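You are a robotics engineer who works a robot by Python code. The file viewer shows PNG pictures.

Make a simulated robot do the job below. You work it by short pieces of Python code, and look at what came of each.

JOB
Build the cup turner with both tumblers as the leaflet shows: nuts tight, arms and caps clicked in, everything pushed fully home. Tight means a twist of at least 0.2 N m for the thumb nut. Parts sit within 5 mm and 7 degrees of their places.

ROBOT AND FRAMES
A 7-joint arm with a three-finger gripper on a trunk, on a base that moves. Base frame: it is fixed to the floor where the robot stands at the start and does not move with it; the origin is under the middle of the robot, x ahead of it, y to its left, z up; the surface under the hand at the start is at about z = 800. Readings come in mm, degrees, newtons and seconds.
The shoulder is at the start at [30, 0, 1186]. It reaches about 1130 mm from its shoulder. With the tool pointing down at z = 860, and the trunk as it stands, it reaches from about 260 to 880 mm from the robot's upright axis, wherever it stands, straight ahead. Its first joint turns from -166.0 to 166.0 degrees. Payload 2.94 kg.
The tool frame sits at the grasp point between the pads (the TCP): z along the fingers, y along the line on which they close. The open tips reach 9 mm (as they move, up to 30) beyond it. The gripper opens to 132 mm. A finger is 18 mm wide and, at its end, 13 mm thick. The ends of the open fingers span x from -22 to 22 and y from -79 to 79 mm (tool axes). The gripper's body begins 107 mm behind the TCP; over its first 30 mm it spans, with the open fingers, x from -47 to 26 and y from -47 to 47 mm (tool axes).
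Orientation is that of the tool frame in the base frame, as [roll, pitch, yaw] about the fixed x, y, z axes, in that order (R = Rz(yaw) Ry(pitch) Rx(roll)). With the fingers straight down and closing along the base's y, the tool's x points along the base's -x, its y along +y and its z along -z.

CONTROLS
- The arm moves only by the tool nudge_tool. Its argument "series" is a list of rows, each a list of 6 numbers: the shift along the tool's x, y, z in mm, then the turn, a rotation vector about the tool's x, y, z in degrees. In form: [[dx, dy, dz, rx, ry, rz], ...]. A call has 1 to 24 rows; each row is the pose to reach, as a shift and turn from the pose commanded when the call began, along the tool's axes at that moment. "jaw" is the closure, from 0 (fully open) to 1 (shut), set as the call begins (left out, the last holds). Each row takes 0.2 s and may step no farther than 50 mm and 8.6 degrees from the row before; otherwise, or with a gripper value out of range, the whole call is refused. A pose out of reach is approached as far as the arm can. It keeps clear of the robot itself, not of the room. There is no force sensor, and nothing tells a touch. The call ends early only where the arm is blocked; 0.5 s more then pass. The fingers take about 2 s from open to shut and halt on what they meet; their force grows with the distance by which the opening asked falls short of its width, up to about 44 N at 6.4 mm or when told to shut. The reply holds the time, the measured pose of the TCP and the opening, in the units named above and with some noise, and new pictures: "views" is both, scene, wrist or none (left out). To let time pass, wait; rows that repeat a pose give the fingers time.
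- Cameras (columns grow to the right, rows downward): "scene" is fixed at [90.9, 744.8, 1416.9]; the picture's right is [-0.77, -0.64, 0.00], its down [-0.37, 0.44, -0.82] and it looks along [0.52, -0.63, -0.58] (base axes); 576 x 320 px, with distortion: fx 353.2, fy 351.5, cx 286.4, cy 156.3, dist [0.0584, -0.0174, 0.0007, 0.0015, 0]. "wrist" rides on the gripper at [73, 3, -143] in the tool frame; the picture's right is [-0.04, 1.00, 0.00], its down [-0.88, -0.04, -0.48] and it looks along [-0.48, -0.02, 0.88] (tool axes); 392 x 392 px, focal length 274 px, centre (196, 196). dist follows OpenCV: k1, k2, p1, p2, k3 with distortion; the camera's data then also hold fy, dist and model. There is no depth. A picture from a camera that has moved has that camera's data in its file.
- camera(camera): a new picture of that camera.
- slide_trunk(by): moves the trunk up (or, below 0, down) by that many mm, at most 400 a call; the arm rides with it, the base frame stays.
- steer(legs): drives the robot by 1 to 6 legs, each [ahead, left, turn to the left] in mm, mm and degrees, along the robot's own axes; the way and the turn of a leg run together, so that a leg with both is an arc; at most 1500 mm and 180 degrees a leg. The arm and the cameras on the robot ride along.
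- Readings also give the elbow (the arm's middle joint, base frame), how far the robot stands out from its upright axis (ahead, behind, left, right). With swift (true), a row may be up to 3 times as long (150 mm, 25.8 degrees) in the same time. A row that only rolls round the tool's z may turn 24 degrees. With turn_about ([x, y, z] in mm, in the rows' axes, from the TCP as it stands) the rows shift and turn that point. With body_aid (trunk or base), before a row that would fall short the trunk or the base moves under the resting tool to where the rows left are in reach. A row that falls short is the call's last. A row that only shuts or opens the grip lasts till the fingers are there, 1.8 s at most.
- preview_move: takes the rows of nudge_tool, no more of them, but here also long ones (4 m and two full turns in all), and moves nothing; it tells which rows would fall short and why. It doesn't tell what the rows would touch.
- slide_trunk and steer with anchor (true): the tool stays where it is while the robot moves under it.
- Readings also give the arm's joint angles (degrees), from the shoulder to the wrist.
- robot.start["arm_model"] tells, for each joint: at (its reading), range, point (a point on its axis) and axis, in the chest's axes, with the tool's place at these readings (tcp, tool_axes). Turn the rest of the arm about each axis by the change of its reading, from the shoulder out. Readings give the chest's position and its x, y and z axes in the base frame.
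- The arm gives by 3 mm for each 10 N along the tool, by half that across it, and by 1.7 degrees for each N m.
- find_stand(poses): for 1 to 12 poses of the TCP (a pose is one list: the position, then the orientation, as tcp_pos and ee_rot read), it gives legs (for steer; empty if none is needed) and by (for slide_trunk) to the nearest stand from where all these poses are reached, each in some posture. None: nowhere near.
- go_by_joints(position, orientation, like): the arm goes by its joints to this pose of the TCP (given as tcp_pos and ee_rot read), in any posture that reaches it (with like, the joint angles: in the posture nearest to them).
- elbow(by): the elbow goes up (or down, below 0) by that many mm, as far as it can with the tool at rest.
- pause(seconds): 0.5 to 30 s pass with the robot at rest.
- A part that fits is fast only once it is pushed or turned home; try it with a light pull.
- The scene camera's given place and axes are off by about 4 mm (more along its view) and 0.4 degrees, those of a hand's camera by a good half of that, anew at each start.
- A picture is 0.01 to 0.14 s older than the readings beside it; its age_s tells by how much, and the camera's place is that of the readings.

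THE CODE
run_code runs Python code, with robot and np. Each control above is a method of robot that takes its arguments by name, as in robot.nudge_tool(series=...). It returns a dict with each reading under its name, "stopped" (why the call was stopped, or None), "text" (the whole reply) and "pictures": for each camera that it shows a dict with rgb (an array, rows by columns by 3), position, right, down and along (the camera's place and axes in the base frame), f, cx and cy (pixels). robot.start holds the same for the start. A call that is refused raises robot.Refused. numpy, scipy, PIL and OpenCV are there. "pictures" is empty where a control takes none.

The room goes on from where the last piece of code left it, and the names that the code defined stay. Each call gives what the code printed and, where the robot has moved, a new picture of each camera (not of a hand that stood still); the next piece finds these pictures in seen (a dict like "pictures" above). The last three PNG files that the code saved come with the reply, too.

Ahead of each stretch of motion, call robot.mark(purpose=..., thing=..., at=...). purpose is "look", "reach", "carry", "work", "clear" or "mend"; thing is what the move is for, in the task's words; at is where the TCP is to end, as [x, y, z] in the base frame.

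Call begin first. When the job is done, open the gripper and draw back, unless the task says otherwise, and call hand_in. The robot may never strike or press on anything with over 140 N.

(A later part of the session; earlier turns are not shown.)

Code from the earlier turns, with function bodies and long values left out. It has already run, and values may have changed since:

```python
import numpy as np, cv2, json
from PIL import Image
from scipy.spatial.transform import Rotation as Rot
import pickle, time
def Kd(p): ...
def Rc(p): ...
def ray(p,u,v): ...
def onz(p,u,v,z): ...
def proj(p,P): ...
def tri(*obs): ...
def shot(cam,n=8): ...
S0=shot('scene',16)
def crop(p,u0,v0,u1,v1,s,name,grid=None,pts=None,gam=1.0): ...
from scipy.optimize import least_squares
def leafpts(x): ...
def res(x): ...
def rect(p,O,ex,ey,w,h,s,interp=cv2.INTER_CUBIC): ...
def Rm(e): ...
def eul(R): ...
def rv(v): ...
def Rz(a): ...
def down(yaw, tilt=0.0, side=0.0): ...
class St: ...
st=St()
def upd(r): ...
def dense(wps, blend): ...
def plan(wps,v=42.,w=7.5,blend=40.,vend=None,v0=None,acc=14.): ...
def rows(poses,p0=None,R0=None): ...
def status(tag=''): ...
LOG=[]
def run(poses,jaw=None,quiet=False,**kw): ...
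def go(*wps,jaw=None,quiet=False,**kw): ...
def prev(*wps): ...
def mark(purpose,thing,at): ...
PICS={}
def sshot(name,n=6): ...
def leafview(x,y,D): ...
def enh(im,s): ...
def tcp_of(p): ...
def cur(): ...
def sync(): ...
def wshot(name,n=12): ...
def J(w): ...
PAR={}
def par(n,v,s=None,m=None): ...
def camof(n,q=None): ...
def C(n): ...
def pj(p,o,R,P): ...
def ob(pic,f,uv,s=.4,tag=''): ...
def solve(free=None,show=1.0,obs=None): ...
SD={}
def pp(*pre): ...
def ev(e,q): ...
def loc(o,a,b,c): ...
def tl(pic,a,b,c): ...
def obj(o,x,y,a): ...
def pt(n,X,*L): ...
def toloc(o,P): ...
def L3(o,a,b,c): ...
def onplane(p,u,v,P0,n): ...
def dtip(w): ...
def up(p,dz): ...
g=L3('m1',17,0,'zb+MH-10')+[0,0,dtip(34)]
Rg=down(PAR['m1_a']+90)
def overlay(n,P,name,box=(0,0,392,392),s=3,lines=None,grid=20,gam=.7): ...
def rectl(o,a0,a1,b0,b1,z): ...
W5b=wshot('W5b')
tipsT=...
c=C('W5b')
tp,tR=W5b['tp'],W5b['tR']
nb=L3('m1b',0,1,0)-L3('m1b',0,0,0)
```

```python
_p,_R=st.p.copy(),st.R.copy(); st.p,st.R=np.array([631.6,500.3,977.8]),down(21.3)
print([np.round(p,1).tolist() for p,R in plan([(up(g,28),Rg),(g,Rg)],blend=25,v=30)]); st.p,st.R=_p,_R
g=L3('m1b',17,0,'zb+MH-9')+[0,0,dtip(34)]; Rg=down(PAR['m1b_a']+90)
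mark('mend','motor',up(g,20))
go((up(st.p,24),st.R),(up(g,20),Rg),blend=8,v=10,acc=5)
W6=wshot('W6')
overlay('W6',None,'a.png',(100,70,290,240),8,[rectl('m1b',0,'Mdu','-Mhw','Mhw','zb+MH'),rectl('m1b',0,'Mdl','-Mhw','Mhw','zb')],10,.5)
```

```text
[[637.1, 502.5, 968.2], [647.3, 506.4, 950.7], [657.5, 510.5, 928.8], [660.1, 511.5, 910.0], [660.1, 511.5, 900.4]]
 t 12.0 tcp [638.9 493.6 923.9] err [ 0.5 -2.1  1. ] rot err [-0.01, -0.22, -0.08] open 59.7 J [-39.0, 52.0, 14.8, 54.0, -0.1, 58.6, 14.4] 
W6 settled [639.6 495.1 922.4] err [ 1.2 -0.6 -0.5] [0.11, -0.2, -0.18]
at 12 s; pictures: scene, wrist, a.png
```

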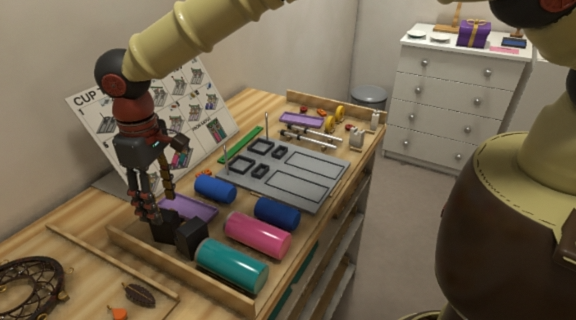

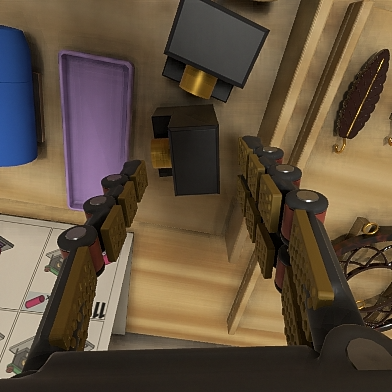

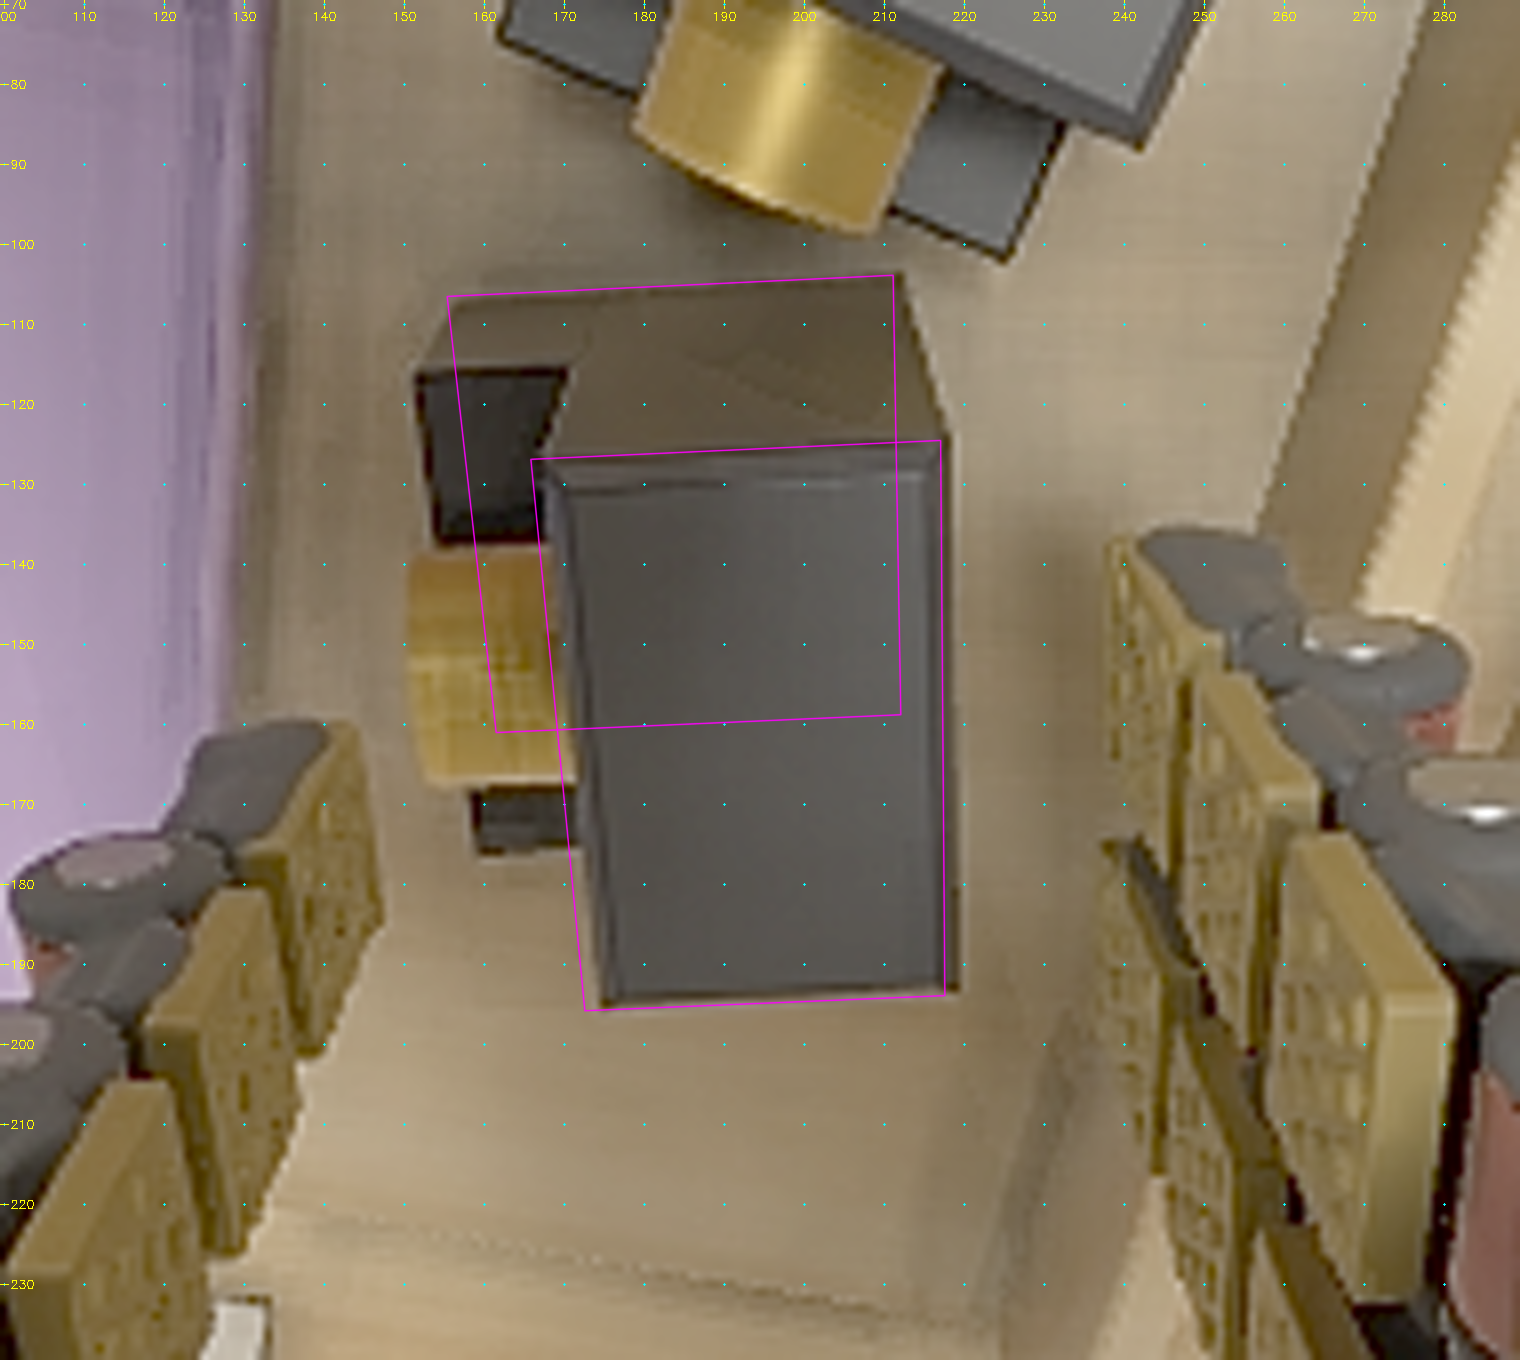

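```python
g=g+Rg[:,1]*1.0
mark('reach','motor',g)
go((up(g,3),Rg),v=6,acc=3,vend=2,v0=3)
W7=wshot('W7')
overlay('W7',None,'a.png',(100,70,290,240),6,[rectl('m1b',0,'Mdu','-Mhw','Mhw','zb+MH'),rectl('m1b',0,'Mdl','-Mhw','Mhw','zb')],10,.5)
```

```text
t 13.2 tcp [639.1 493.7 906.5] err [ 1.1 -2.9  0.6] rot err [-0.01, -0.22, -0.08] open 59.7 J [-39.1, 53.3, 15.1, 53.4, -0.1, 57.7, 14.5] 
W7 settled [640.3 494.5 907. ] err [ 2.3 -2.1  1.1] [0.05, -0.3, -0.0]
at 13 s; pictures: scene, wrist, a.png
```

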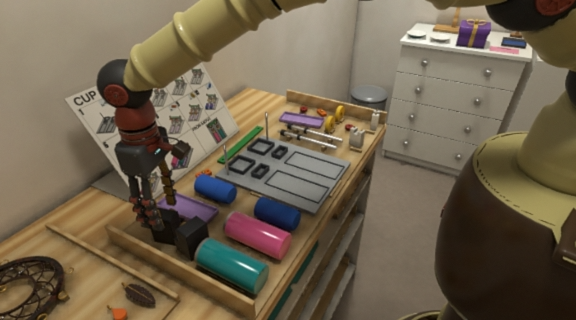

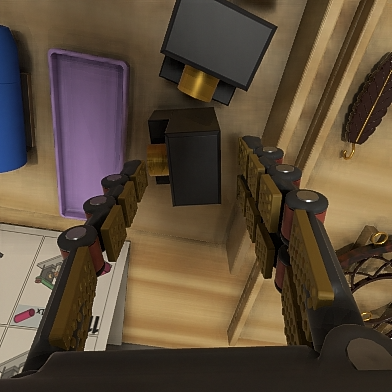

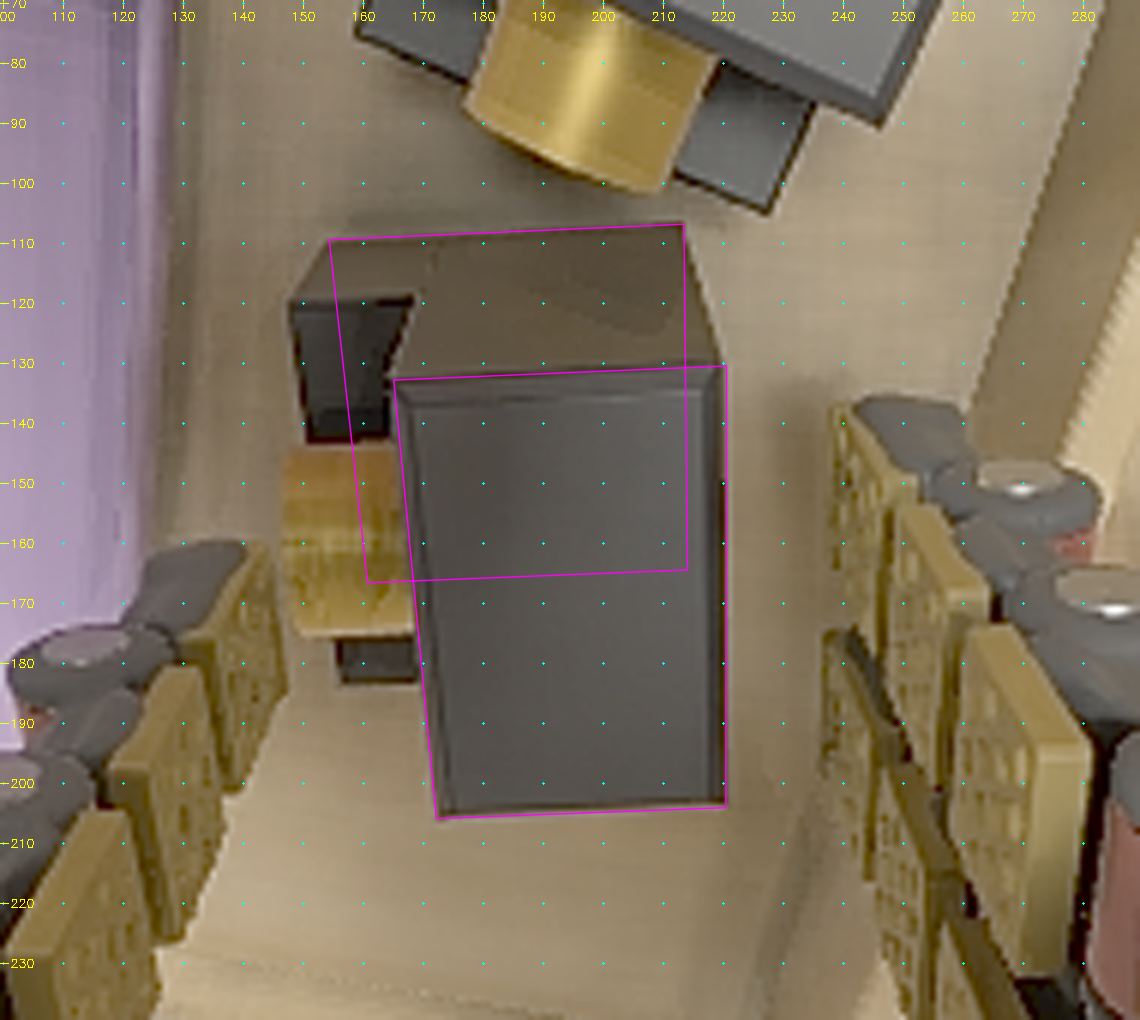

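```python
for i in range(6):
    r=robot.camera(camera='wrist'); p=r['pictures']['wrist']; print(np.round(tcp_of(p)[0]-st.p,2).tolist(),p['age_s'],r.get('taken')); time.sleep(.25)
for l in LOG: print(l[0],l[3]-l[1])
```

```text
[2.33, -2.12, 1.12] 0.101 
[2.33, -2.12, 1.12] 0.101 
[2.33, -2.12, 1.12] 0.101 
[2.33, -2.12, 1.12] 0.101 
[2.33, -2.12, 1.12] 0.101 
[2.33, -2.12, 1.12] 0.101 
2.9 [ 0.1 -0.5  1.4]
5.0 [-0.4 -3.5  2.7]
6.9 [ 3.1 -5.   3. ]
8.9 [-3.1  1.6 -0.7]
10.3 [ 3.1 -2.5  7.3]
12.0 [ 0.5 -2.1  1. ]
13.2 [ 1.1 -2.9  0.6]
at 13 s; pictures: none, as the robot has not moved
```

```python
def pause(s=.5):
    r=robot.pause(seconds=s); upd(r); return r
for i in range(3):
    r=pause(); p,R=cur(); print(r['time'],st.mp-st.p,np.round(p-st.p,2).tolist(),np.round(Rot.from_matrix(R@st.R.T).as_rotvec(degrees=True),2).tolist(),r['joint angles'],r['chest position'])
```

```text
13.7 [ 0.7 -3.1  0.4] [1.94, -2.3, 1.02] [0.06, -0.3, -0.0] [-39.1, 53.2, 15.1, 53.4, -0.1, 57.6, 14.5] [6.5, 6.4, 1185.3]
14.2 [ 0.7 -3.1  0.5] [1.94, -2.32, 1.12] [0.05, -0.3, -0.0] [-39.1, 53.2, 15.1, 53.4, -0.1, 57.6, 14.5] [6.5, 6.3, 1185.3]
14.7 [ 0.7 -3.1  0.4] [1.93, -2.32, 1.02] [0.05, -0.3, -0.0] [-39.1, 53.2, 15.1, 53.4, -0.1, 57.6, 14.5] [6.5, 6.3, 1185.3]
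at 15 s; pictures: scene, wrist
```

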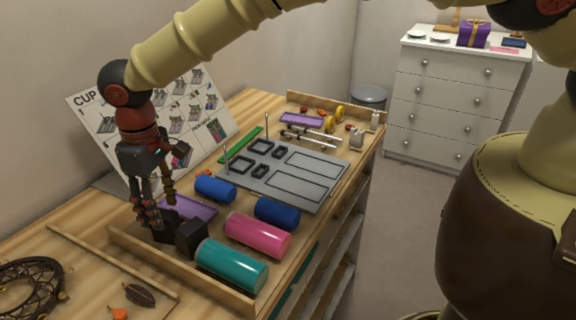

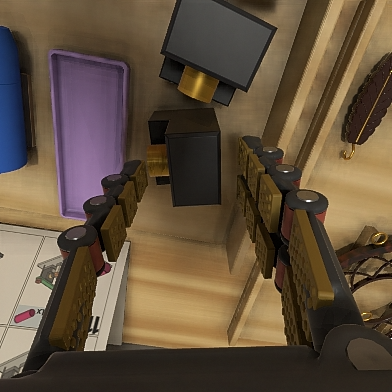

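```python
st.b=np.zeros(3); st.bR=np.eye(3)
def learn():
    p,R=cur(); st.b=p-st.p; st.bR=R@st.R.T
def cmd(w): return (np.array(w[0],float)-st.b, st.bR.T@w[1])
def mv(*wps,**kw): return go(*[cmd(w) for w in wps],**kw)
def grip(w=None,quiet=False):
    return run([(st.p,st.R)],jaw=1.0 if w is None else J(w),quiet=quiet)
learn()
g=L3('m1b',17,0,'zb+MH-9')+[0,0,dtip(34)]
mv((g,Rg),v=3,acc=3,vend=2,v0=2)
print(cur()[0]-g)
grip()
W8=wshot('W8')
overlay('W8',None,'a.png',(100,70,290,240),6,[rectl('m1b',0,'Mdu','-Mhw','Mhw','zb+MH'),rectl('m1b',0,'Mdl','-Mhw','Mhw','zb')],10,.5)
```

```text
t 15.6 tcp [637.6 495.9 903.4] err [ 1.2 -2.1  1.5] rot err [-0.39, -0.06, -0.18] open 59.7 J [-39.2, 53.9, 14.9, 52.9, -0.1, 58.3, 14.7] 
[-0.7  0.5  0.1]
 t 16.7 tcp [637.4 496.  903.2] err [ 1.  -2.   1.3] rot err [-0.3, -0.02, -0.08] open 34.0 J [-39.3, 53.8, 15.0, 53.0, -0.1, 58.1, 14.7] 
W8 settled [637.5 496.3 902.8] err [ 1.1 -1.7  1. ] [-0.26, -0.09, -0.21]
at 17 s; pictures: scene, wrist, a.png
```

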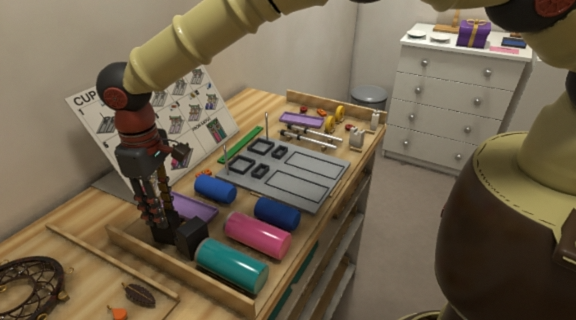

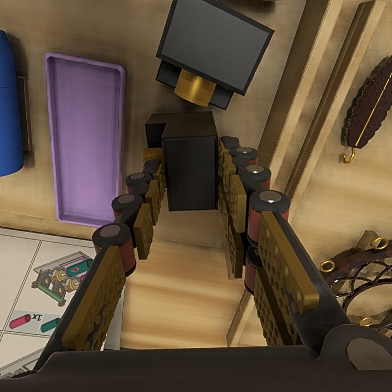

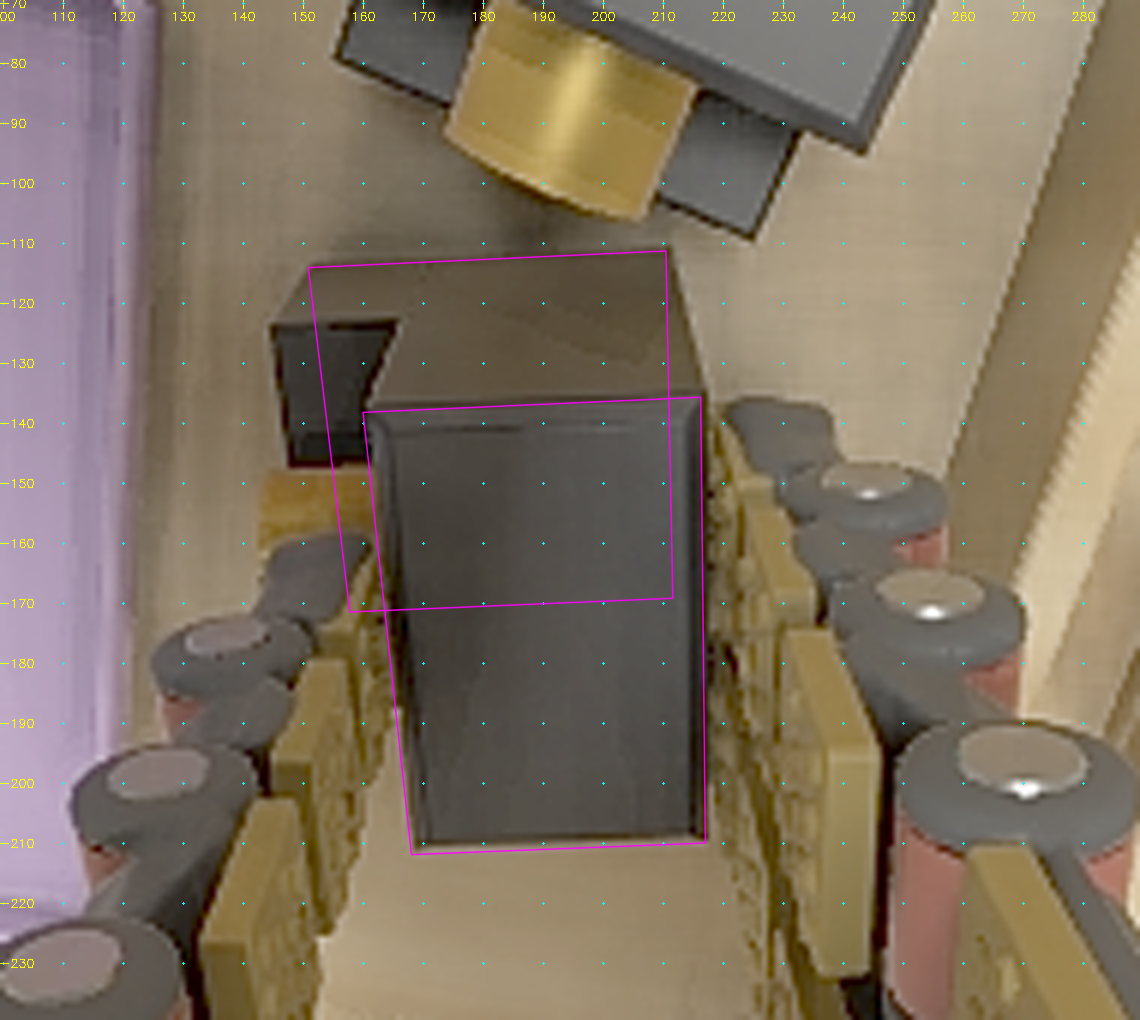

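```python
def PL(a,b,z): return L3('P',a,b,z)
Rp=down(PAR['P_a']-90)
hm=W8['tp'][2]-PAR['zb']; print('tcp above motor base',hm)
tgt=PL(0.5,-52,PAR['zp']+hm)
mark('carry','motor',tgt)
st.b[:]=0; st.bR=np.eye(3)
mv((up(st.p,60),st.R),(np.array([655,400,1045.]),down(0)),(PL(-10,40,1045),down(-70)),(PL(0,-40,1000),Rp),(up(tgt,35),Rp),blend=[30,50,40,25],v=36,acc=8,vend=3,v0=4)
pause()
W9=wshot('W9'); S9=sshot('S9')
def platelines(z=None):
    L=[]
    for s in (-1,1):
        L+=[rectl('P','Sa0','Sa1',f'{s}*Pl-Sw',f'{s}*Pl+Sw','zp+Sh'),rectl('P','Ba0','Ba1',f'{s}*Pl-Bw',f'{s}*Pl+Bw','zp+Bh'),rectl('P','Ta0','Ta1',f'{s}*Pl-Tw',f'{s}*Pl+Tw','zp+Th'),np.array([PL(0,f'{s}*Pst','zp'),PL(0,f'{s}*Pst','zp+Psh')])]
    return L+[rectl('P','Pf','Pb','-Pw','Pw','zp')]
overlay('W9',None,'a.png',(0,0,392,260),4,platelines(),20,.6)
```

```text
tcp above motor base 92.58175705485905
 t 21.5 tcp [720.9 119.4 949.3] err [-1.2 -0.   0.6] rot err [-0.13, 0.18, 0.12] open 33.5 J [-9.7, 36.3, 22.0, 70.3, -0.1, 51.0, 89.3] 
W9 settled [720.9 118.3 948.3] err [-1.2 -1.1 -0.5] [-0.23, 0.05, 0.27]
at 22 s; pictures: scene, wrist, a.png
```

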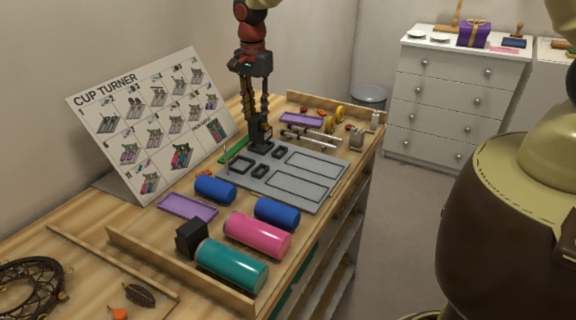

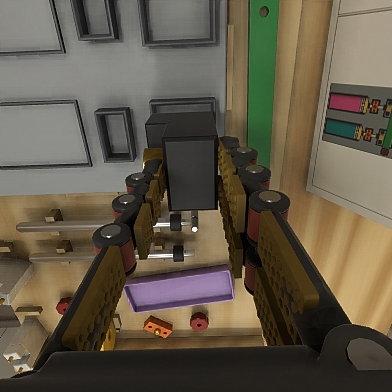

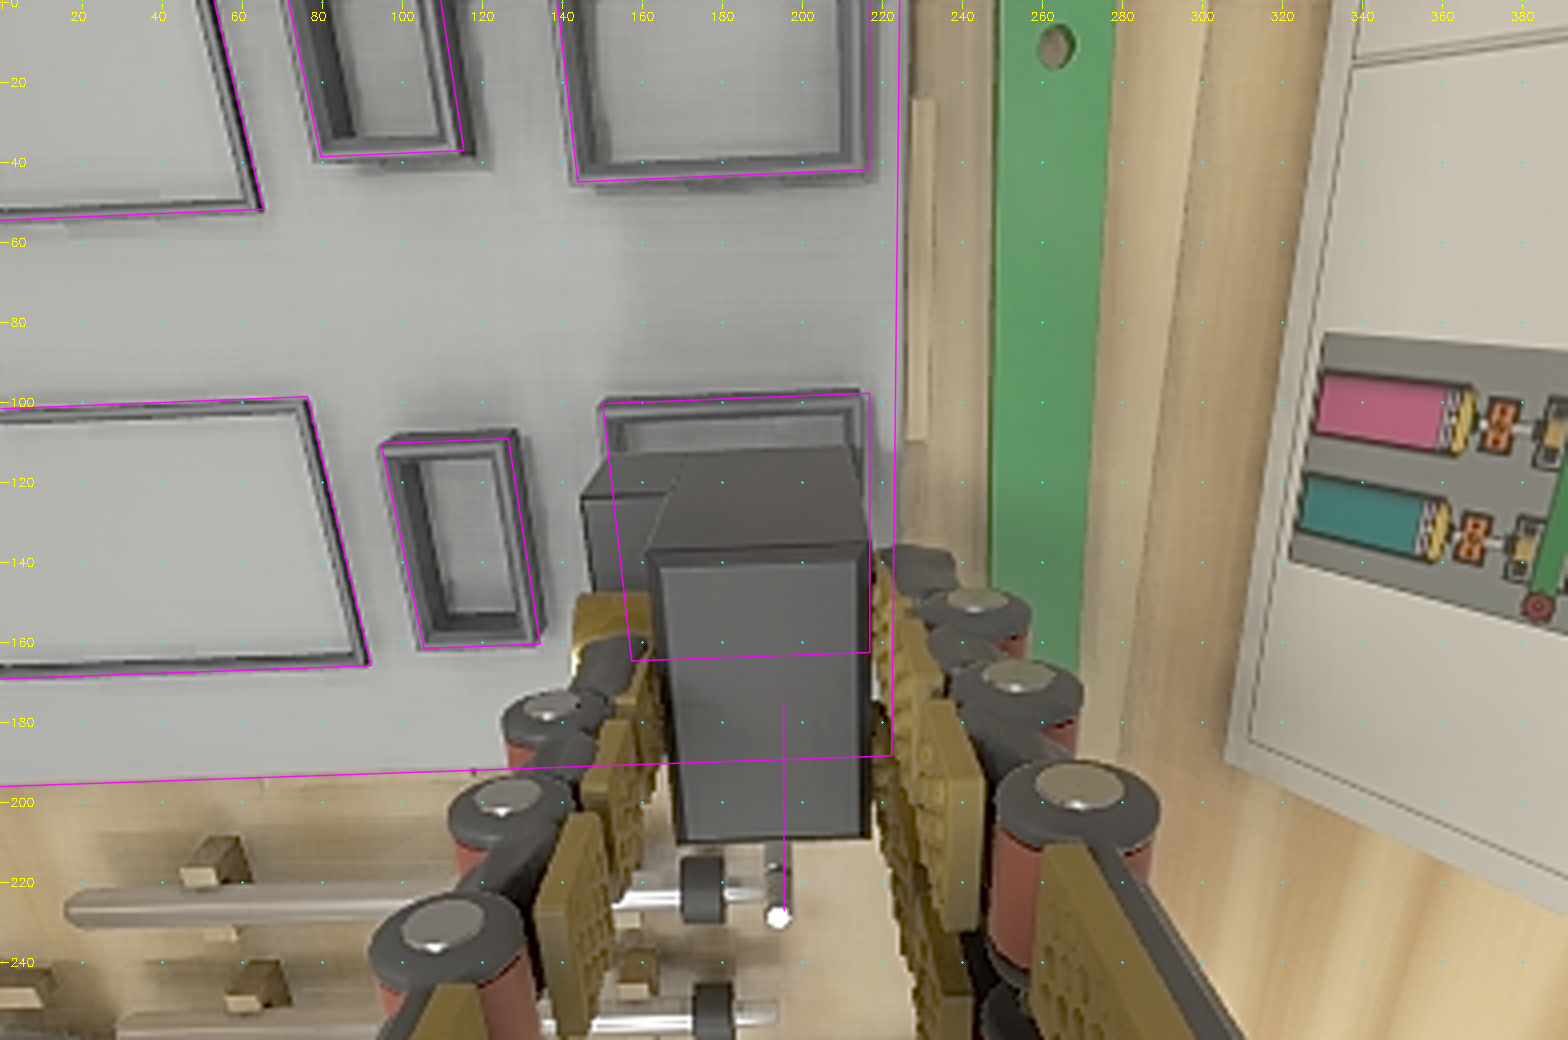

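```python
crop(W9,70,85,230,240,9,'a.png',10,gam=.7)
crop(W9,50,0,290,65,7,'b.png',10,gam=.7)
```

```text
at 22 s; pictures: a.png, b.png
```

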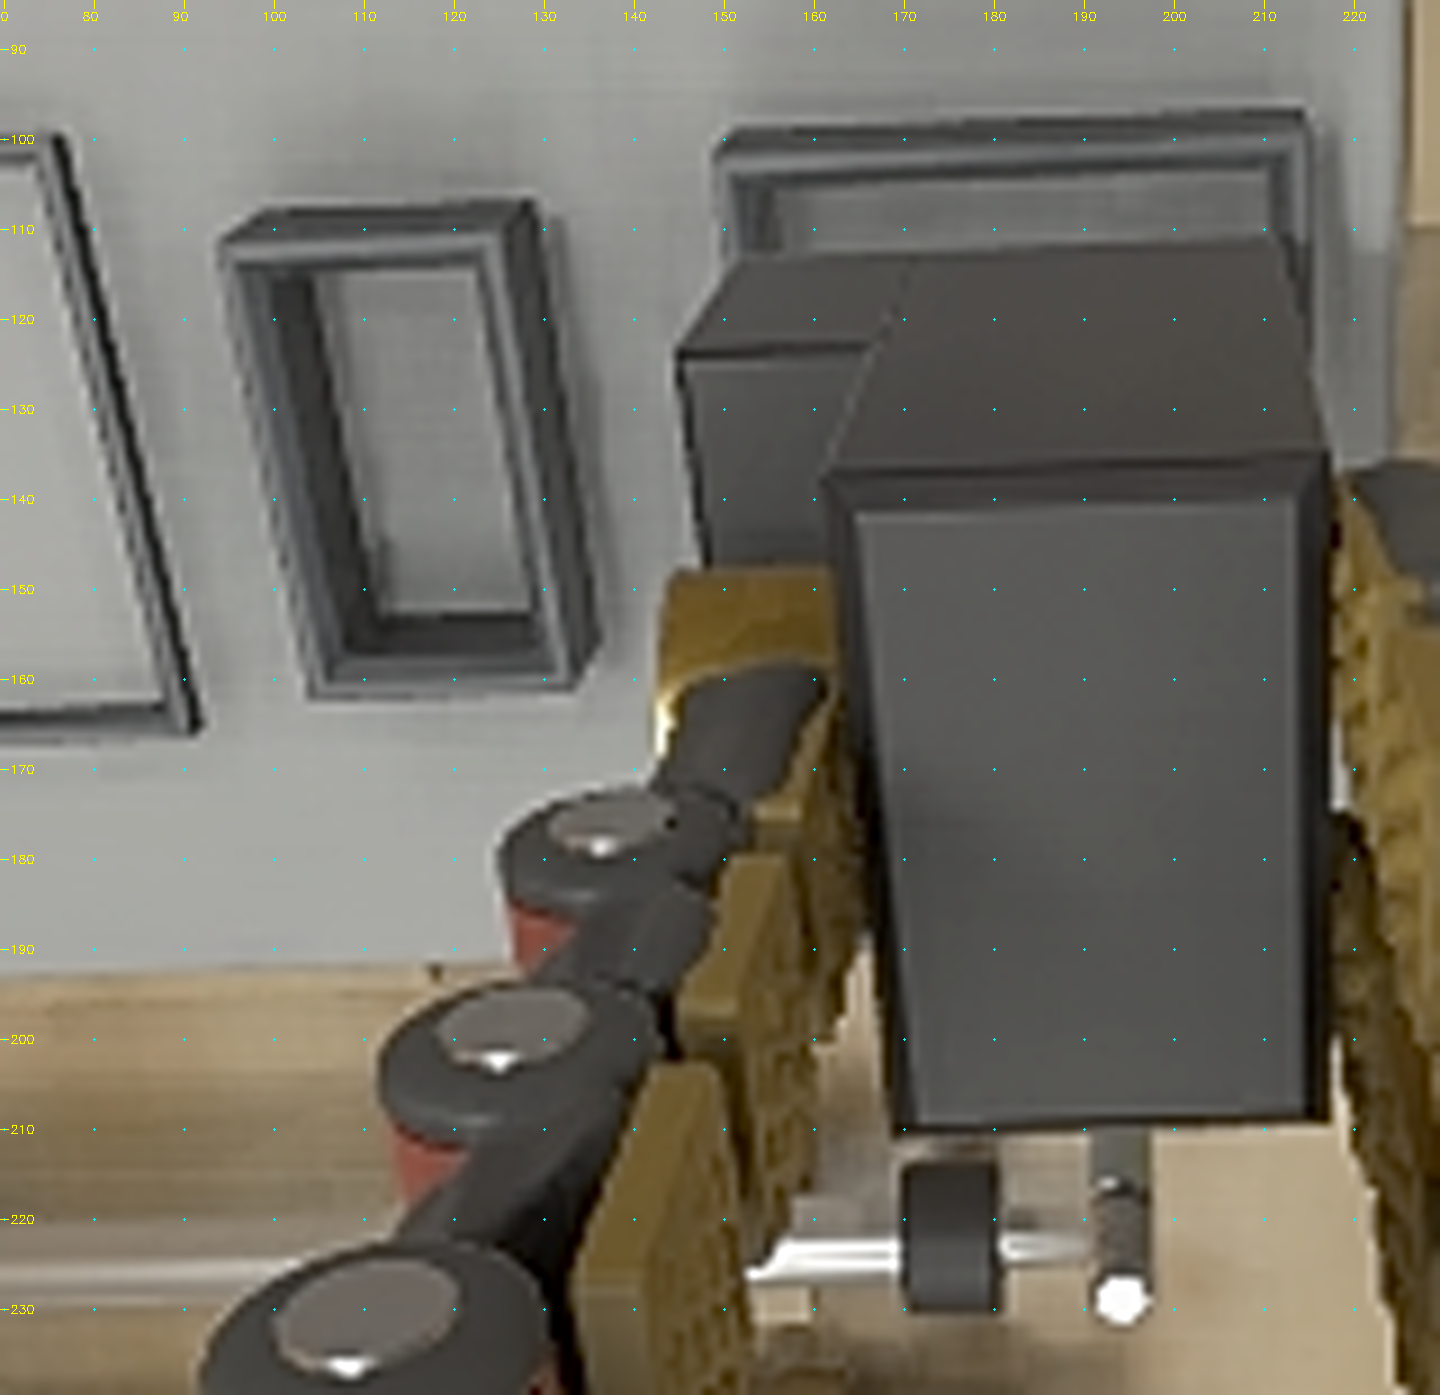

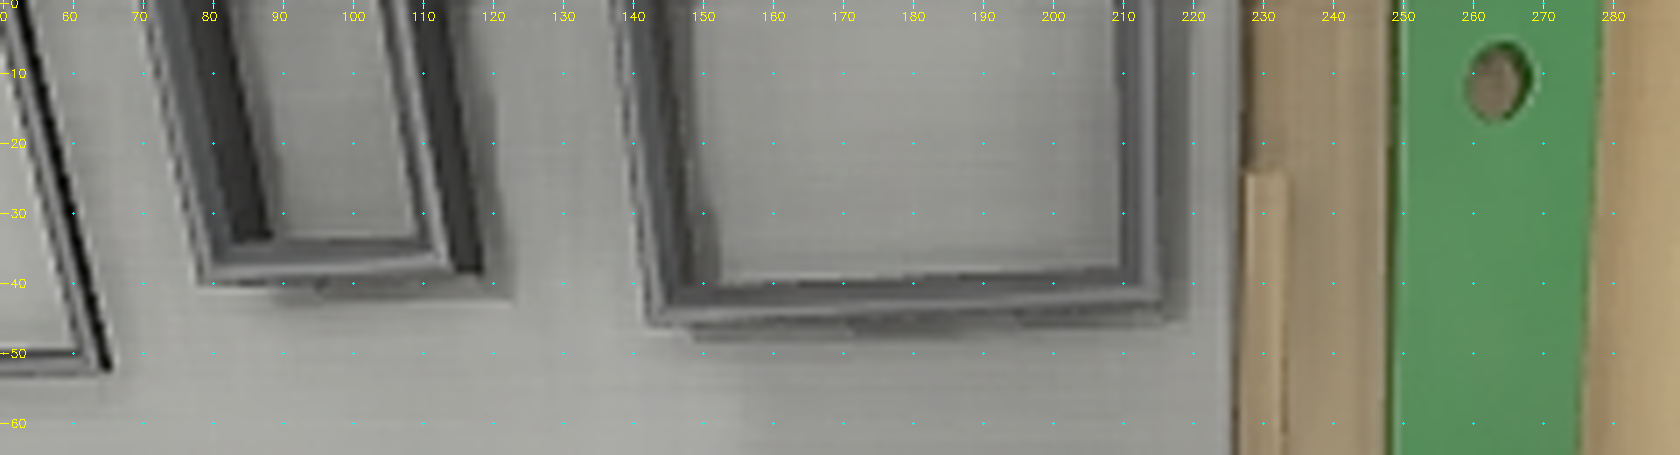

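```python
def loose(n,s=.3):
    for k in 'xyz': par(n+'.'+k,0,s)
for n,s in [('W0',.3),('W1',.6),('W4',.5),('W5b',.6),('W9',.3)]: loose(n,s)
for a,b,c_,u,v in [('Sa0','-Pl+Sw','zp+Sh',148.6,101.2),('Sa1','-Pl+Sw','zp+Sh',215.4,98.6),('Sa0','-Pl+Sw','zp',150.8,99),('Sa1','-Pl+Sw','zp',214.3,96.5),
 ('Ba0','-Pl+Bw','zp+Bh',93.6,111.2),('Ba1','-Pl+Bw','zp+Bh',125.8,109.9),('Ba0','-Pl-Bw','zp+Bh',103.8,162.2),('Ba1','-Pl-Bw','zp+Bh',133.3,161.3),('Ba1','-Pl+Bw','zp',129,106.6),('Ba0','-Pl+Bw','zp',99,107.8),('Ba1','-Pl-Bw','zp',136.2,155.8),
 ('Ta1','-Pl+Tw','zp+Th',75.2,99.3),('Ta1','-Pl-Tw','zp+Th',90.7,166.3),('Sa0','Pl-Sw','zp+Sh',142,46.2),('Sa1','Pl-Sw','zp+Sh',215.5,43.2),('Ba0','Pl-Bw','zp+Bh',78,40.4),('Ba1','Pl-Bw','zp+Bh',114,39),('Ta1','Pl-Tw','zp+Th',64,52.7),(0,'-Pst','zp+Psh',194.3,229)]:
    ob('W9',loc('P',a,b,c_),(u,v),.4,f'P {a} {b}')
def P3(n): return lambda q: np.array([q[n+'_x'],q[n+'_y'],q[n+'_z']])
ob('W9',P3('holeL'),(263.7,11),.5,'holeL')
# held part: pose in the tool frame
HR={}
def held(h,p0,R0,sp=(3,3,3),sr=(2,2,2)):
    HR[h]=R0
    for i,k in enumerate('xyz'): par(h+'_t'+k,p0[i],sp[i]); par(h+'_r'+k,0,sr[i])
def hpose(h,q=None):
    q=PAR if q is None else q
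    return np.array([q[h+'_t'+k] for k in 'xyz']),rv([q[h+'_r'+k] for k in 'xyz'])@HR[h]
def hl(pic,h,a,b,c):
    def f(q):
        p,R=hpose(h,q); return PICS[pic]['tp']+np.array([q.get(pic+'.'+k,0.) for k in 'xyz'])+PICS[pic]['tR']@(p+R@np.array([ev(a,q),ev(b,q),ev(c,q)]))
    return f
def heldfrom(h,pic,o,z,**kw):
    p=PICS[pic]; held(h,p['tR'].T@(L3(o,0,0,z)-p['tp']),p['tR'].T@Rz(PAR[o+'_a']),**kw)
def toolfor(h,pos,R):
    p,Rh=hpose(h); Rt=R@Rh.T; return np.array(pos)-Rt@p,Rt
heldfrom('h1','W8','m1b','zb',sp=(3,3,.6))
for a,b,c_,u,v in [('Mdl','-Mhw',0,151.6,113.5),(0,'-Mhw',0,211,111),('Mdl','-Mhw','Mhs',144.5,123.6),('Mdu','-Mhw','MH',160.7,137),(0,'-Mhw','MH',217.4,135),('Mdu','Mhw','MH',168.6,211),(0,'Mhw','MH',217.3,209)]:
    ob('W9',hl('W9','h1',a,b,c_),(u,v),.4,'h1')
solve(); pp('w','z','M','P','S','B','T','F','h1','hole','W')
ac=(PAR['Sa0']+PAR['Sa1'])/2
T=toolfor('h1',PL(ac+PAR['Mdl']/2,'-Pl','zp'),Rz(PAR['P_a']+180)); print(T[0],eul(T[1]),W9['tp'],eul(W9['tR']))
```

```text
res S0 fing [167.7 182.5] [1.  0.4]
  res W0 fing [ 84.5 200. ] [0.1 1.3]
  res W0 fing [297.5 212.5] [-0.1 -1.2]
rms 0.5938488168870548
wtx=-0.03±0.50; wrx=-0.27±0.09; wty=1.89±0.35; wry=-0.21±0.09; wtz=2.64±0.89; wrz=-0.18±0.09; zb=810.55±0.95; Mdu=33.63±0.19; Mdl=49.52±0.26; Mhw=25.81±0.13; MH=71.84±0.61; Mhs=35.15±0.71; P_x=711.42±0.42; P_y=169.99±0.37; P_a=10.30±0.10; zp=822.62±1.05; Pst=99.88±0.30; Psh=96.98±0.60; Pf=-268.19±0.61; Pb=29.11±0.86; Pw=117.91±0.45; Pl=51.82±0.14; Sa0=-37.25±0.30; Sa1=21.62±0.33; Sw=30.47±0.13; Sh=12.98±0.59; Ba0=-86.92±0.36; Ba1=-58.41±0.32; Bw=24.32±0.11; Bh=15.20±0.52; Ta0=-261.86±0.62; Ta1=-105.66±0.38; Tw=32.93±0.16; Th=3.40±0.59; Fd60=27.83±0.92; Fw60=30.30±0.26; Fx=8.89±0.16; FX=22.05±0.24; holeR_x=808.63±1.48; holeR_y=28.55±0.79; holeR_z=816.30±1.97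; holeL_x=765.70±0.70; holeL_y=223.72±0.57; holeL_z=815.63±1.81; Fd132=8.11±0.66; Fw132=66.53±0.36; W0.x=0.09±0.29; W0.y=-0.00±0.28; W0.z=0.03±0.29; W1.x=-0.60±0.42; W1.y=-0.34±0.34; W1.z=0.04±0.46; W4.x=-0.17±0.39; W4.y=-0.03±0.39; W4.z=0.05±0.44; W5b.x=0.20±0.42; W5b.y=-0.02±0.39; W5b.z=-0.10±0.50; W9.x=0.05±0.28; W9.y=0.09±0.28; W9.z=-0.04±0.28; h1_tx=-0.69±0.40; h1_rx=0.06±0.24; h1_ty=16.85±0.31; h1_ry=-0.18±0.26; h1_tz=92.61±0.57; h1_rz=0.26±0.24
[721.  118.9 915.3] [-179.9   -0.5  100.4] [720.9 118.3 948.3] [-179.9    0.2  100.5]
at 22 s; pictures: none, as the robot has not moved
```

```python
learn()
Rt=down(PAR['P_a']-90+.1)
def err(tag=''):
    p,R=cur(); e=p-st.p-st.b; print(tag,'at',p,'defl(plate u,v,z)',np.round(Rz(PAR['P_a']).T@e,2).tolist(),'rot',np.round(Rot.from_matrix(R@(st.bR@st.R).T).as_rotvec(degrees=True),2).tolist(),'open',st.last['opening']); return p,R
mv((up(T[0],16),Rt),(up(T[0],7),Rt),v=6,acc=2,vend=2,v0=3,blend=2,quiet=True); err()
mv((up(T[0],-2),Rt),v=4,acc=2,vend=2,v0=2,quiet=True); err()
W10=wshot('W10')
overlay('W10',None,'a.png',(50,60,250,230),7,platelines(),10,.6)
```

```text
at [721.  118.4 926.1] defl(plate u,v,z) [-0.15, -0.47, 3.87] rot [0.28, -0.03, -0.3] open 33.5
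 at [722.1 120.7 917.2] defl(plate u,v,z) [1.33, 1.56, 3.95] rot [0.34, 0.25, -0.21] open 33.5
W10 settled [722.1 120.7 917.2] err [-0.1  0.7  3.5] [0.11, 0.31, 0.05]
at 24 s; pictures: scene, wrist, a.png
```

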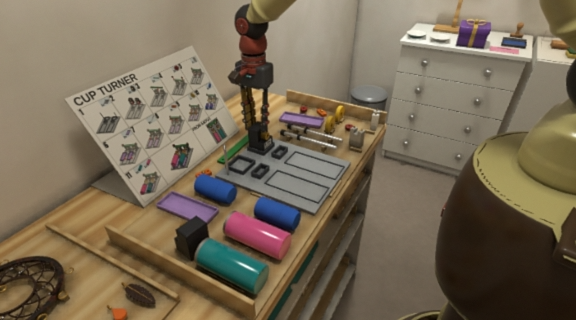

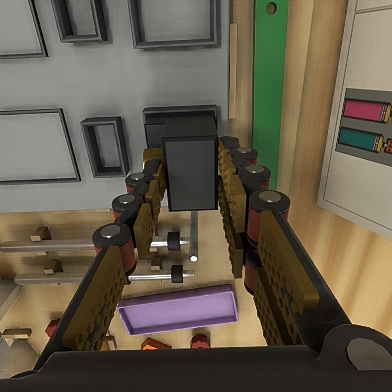

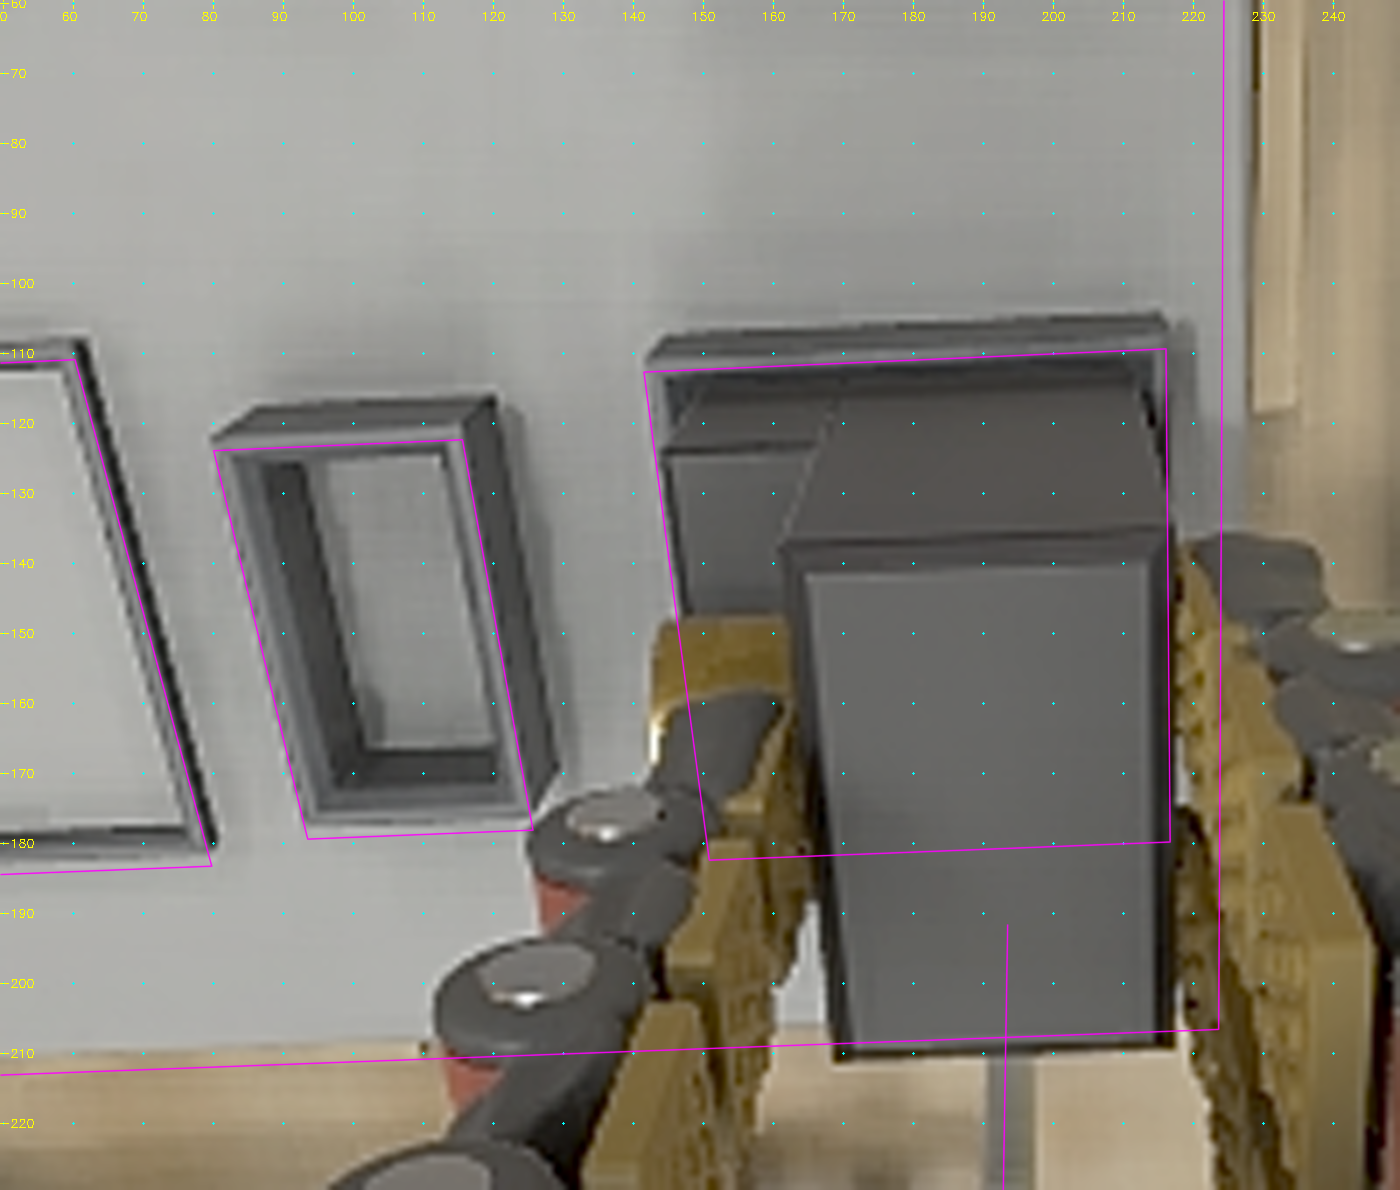

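```python
pause(); err()
W10=wshot('W10')
overlay('W10',None,'a.png',(50,60,250,230),6,platelines(),10,.6)
```

```text
at [721.5 119.4 916.4] defl(plate u,v,z) [0.56, 0.33, 3.17] rot [0.37, -0.0, -0.2] open 33.5
W10 settled [721.5 119.4 916.4] err [-0.7 -0.7  2.7] [0.14, 0.05, 0.07]
at 25 s; pictures: scene, wrist, a.png
```

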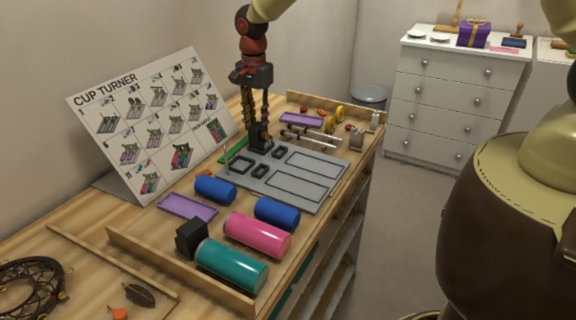

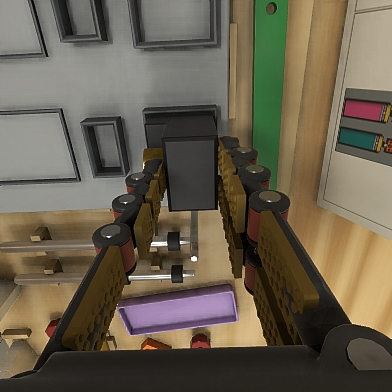

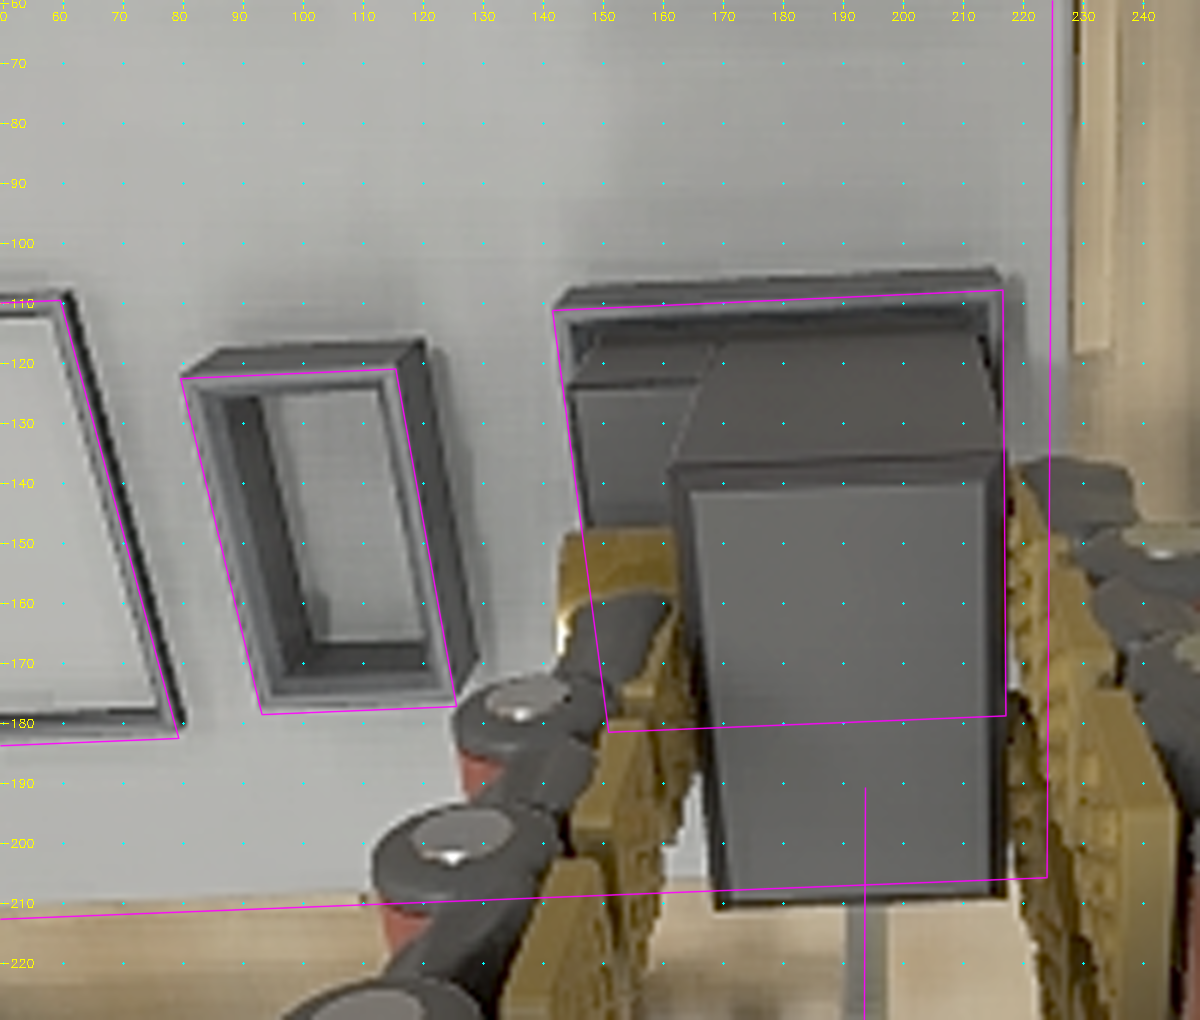

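```python
mark('work','motor',T[0])
go((up(st.p,-4),st.R),v=3,acc=2,vend=2,v0=2,quiet=True); pause(); err()
```

```text
at [721.7 120.8 916.2] defl(plate u,v,z) [0.99, 1.73, 6.96] rot [0.35, 0.23, -0.16] open 33.5
at 26 s; pictures: scene, wrist
```

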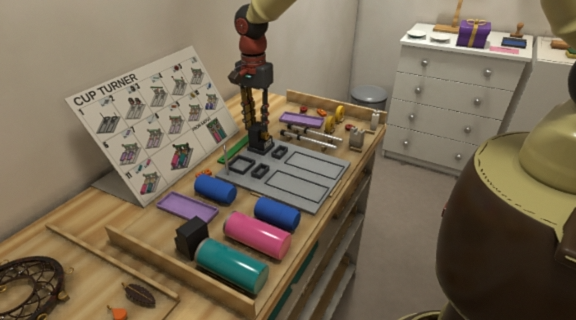

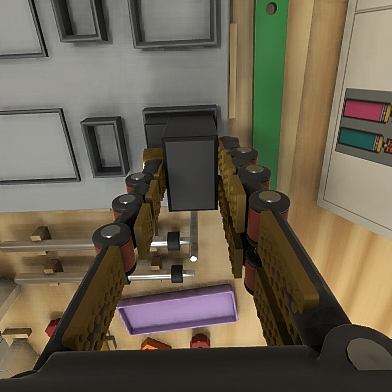

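```python
def circ(o,a,r,z,n=48): return np.array([L3(o,a,r*np.cos(t),z+r*np.sin(t)) for t in np.linspace(0,2*np.pi,n+1)])
# generic fit of silhouette/edge points to model curves
def curvefit(items,names,pri={},verbose=True):
    def rs(x):
        PAR.update(zip(names,map(float,x))); out=[]
        for pic,fn,pts_ in items:
            o,R=camof(pic); uv=pj(PICS[pic],o,R,fn()); A=uv[:-1];B=uv[1:]; d=B-A
            for q in pts_:
                t=np.clip(((q-A)*d).sum(1)/((d*d).sum(1)+1e-12),0,1); e=q-(A+t[:,None]*d); i=np.argmin((e*e).sum(1))
                out.append(np.sign(d[i,0]*e[i,1]-d[i,1]*e[i,0])*np.linalg.norm(e[i])/.4)
        return np.r_[out,[(PAR[n]-m)/s for n,(m,s) in pri.items()]]
    o=least_squares(rs,[PAR[n] for n in names],diff_step=None,x_scale=1.,loss='soft_l1',f_scale=2.); rs(o.x)
    sd=np.sqrt(np.diag(np.linalg.pinv(o.jac.T@o.jac))); SD.update(zip(names,sd))
    if verbose: print('; '.join(f'{n}={PAR[n]:.2f}±{SD[n]:.2f}' for n in names),'| rms px',round(float(np.sqrt(np.mean(o.fun**2))*.4),2),'max',round(float(np.abs(o.fun).max()*.4),2))
def sil(pic,A,B,r,side,r2=None):
    o,_=camof(pic); d=(B-A)/np.linalg.norm(B-A); out=[]
    for P,rr in ((A,r),(B,r if r2 is None else r2)):
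        w_=o-P; w_-=d*(w_@d); D=np.linalg.norm(w_); w_/=D; n=np.cross(d,w_)*side
        out.append(P+rr*(w_*rr/D+n*np.sqrt(1-(rr/D)**2)))
    return np.linspace(out[0],out[1],8)
crop(S0,185,195,305,300,12,'a.png',5,gam=.7)
```

```text
at 26 s; pictures: a.png
```

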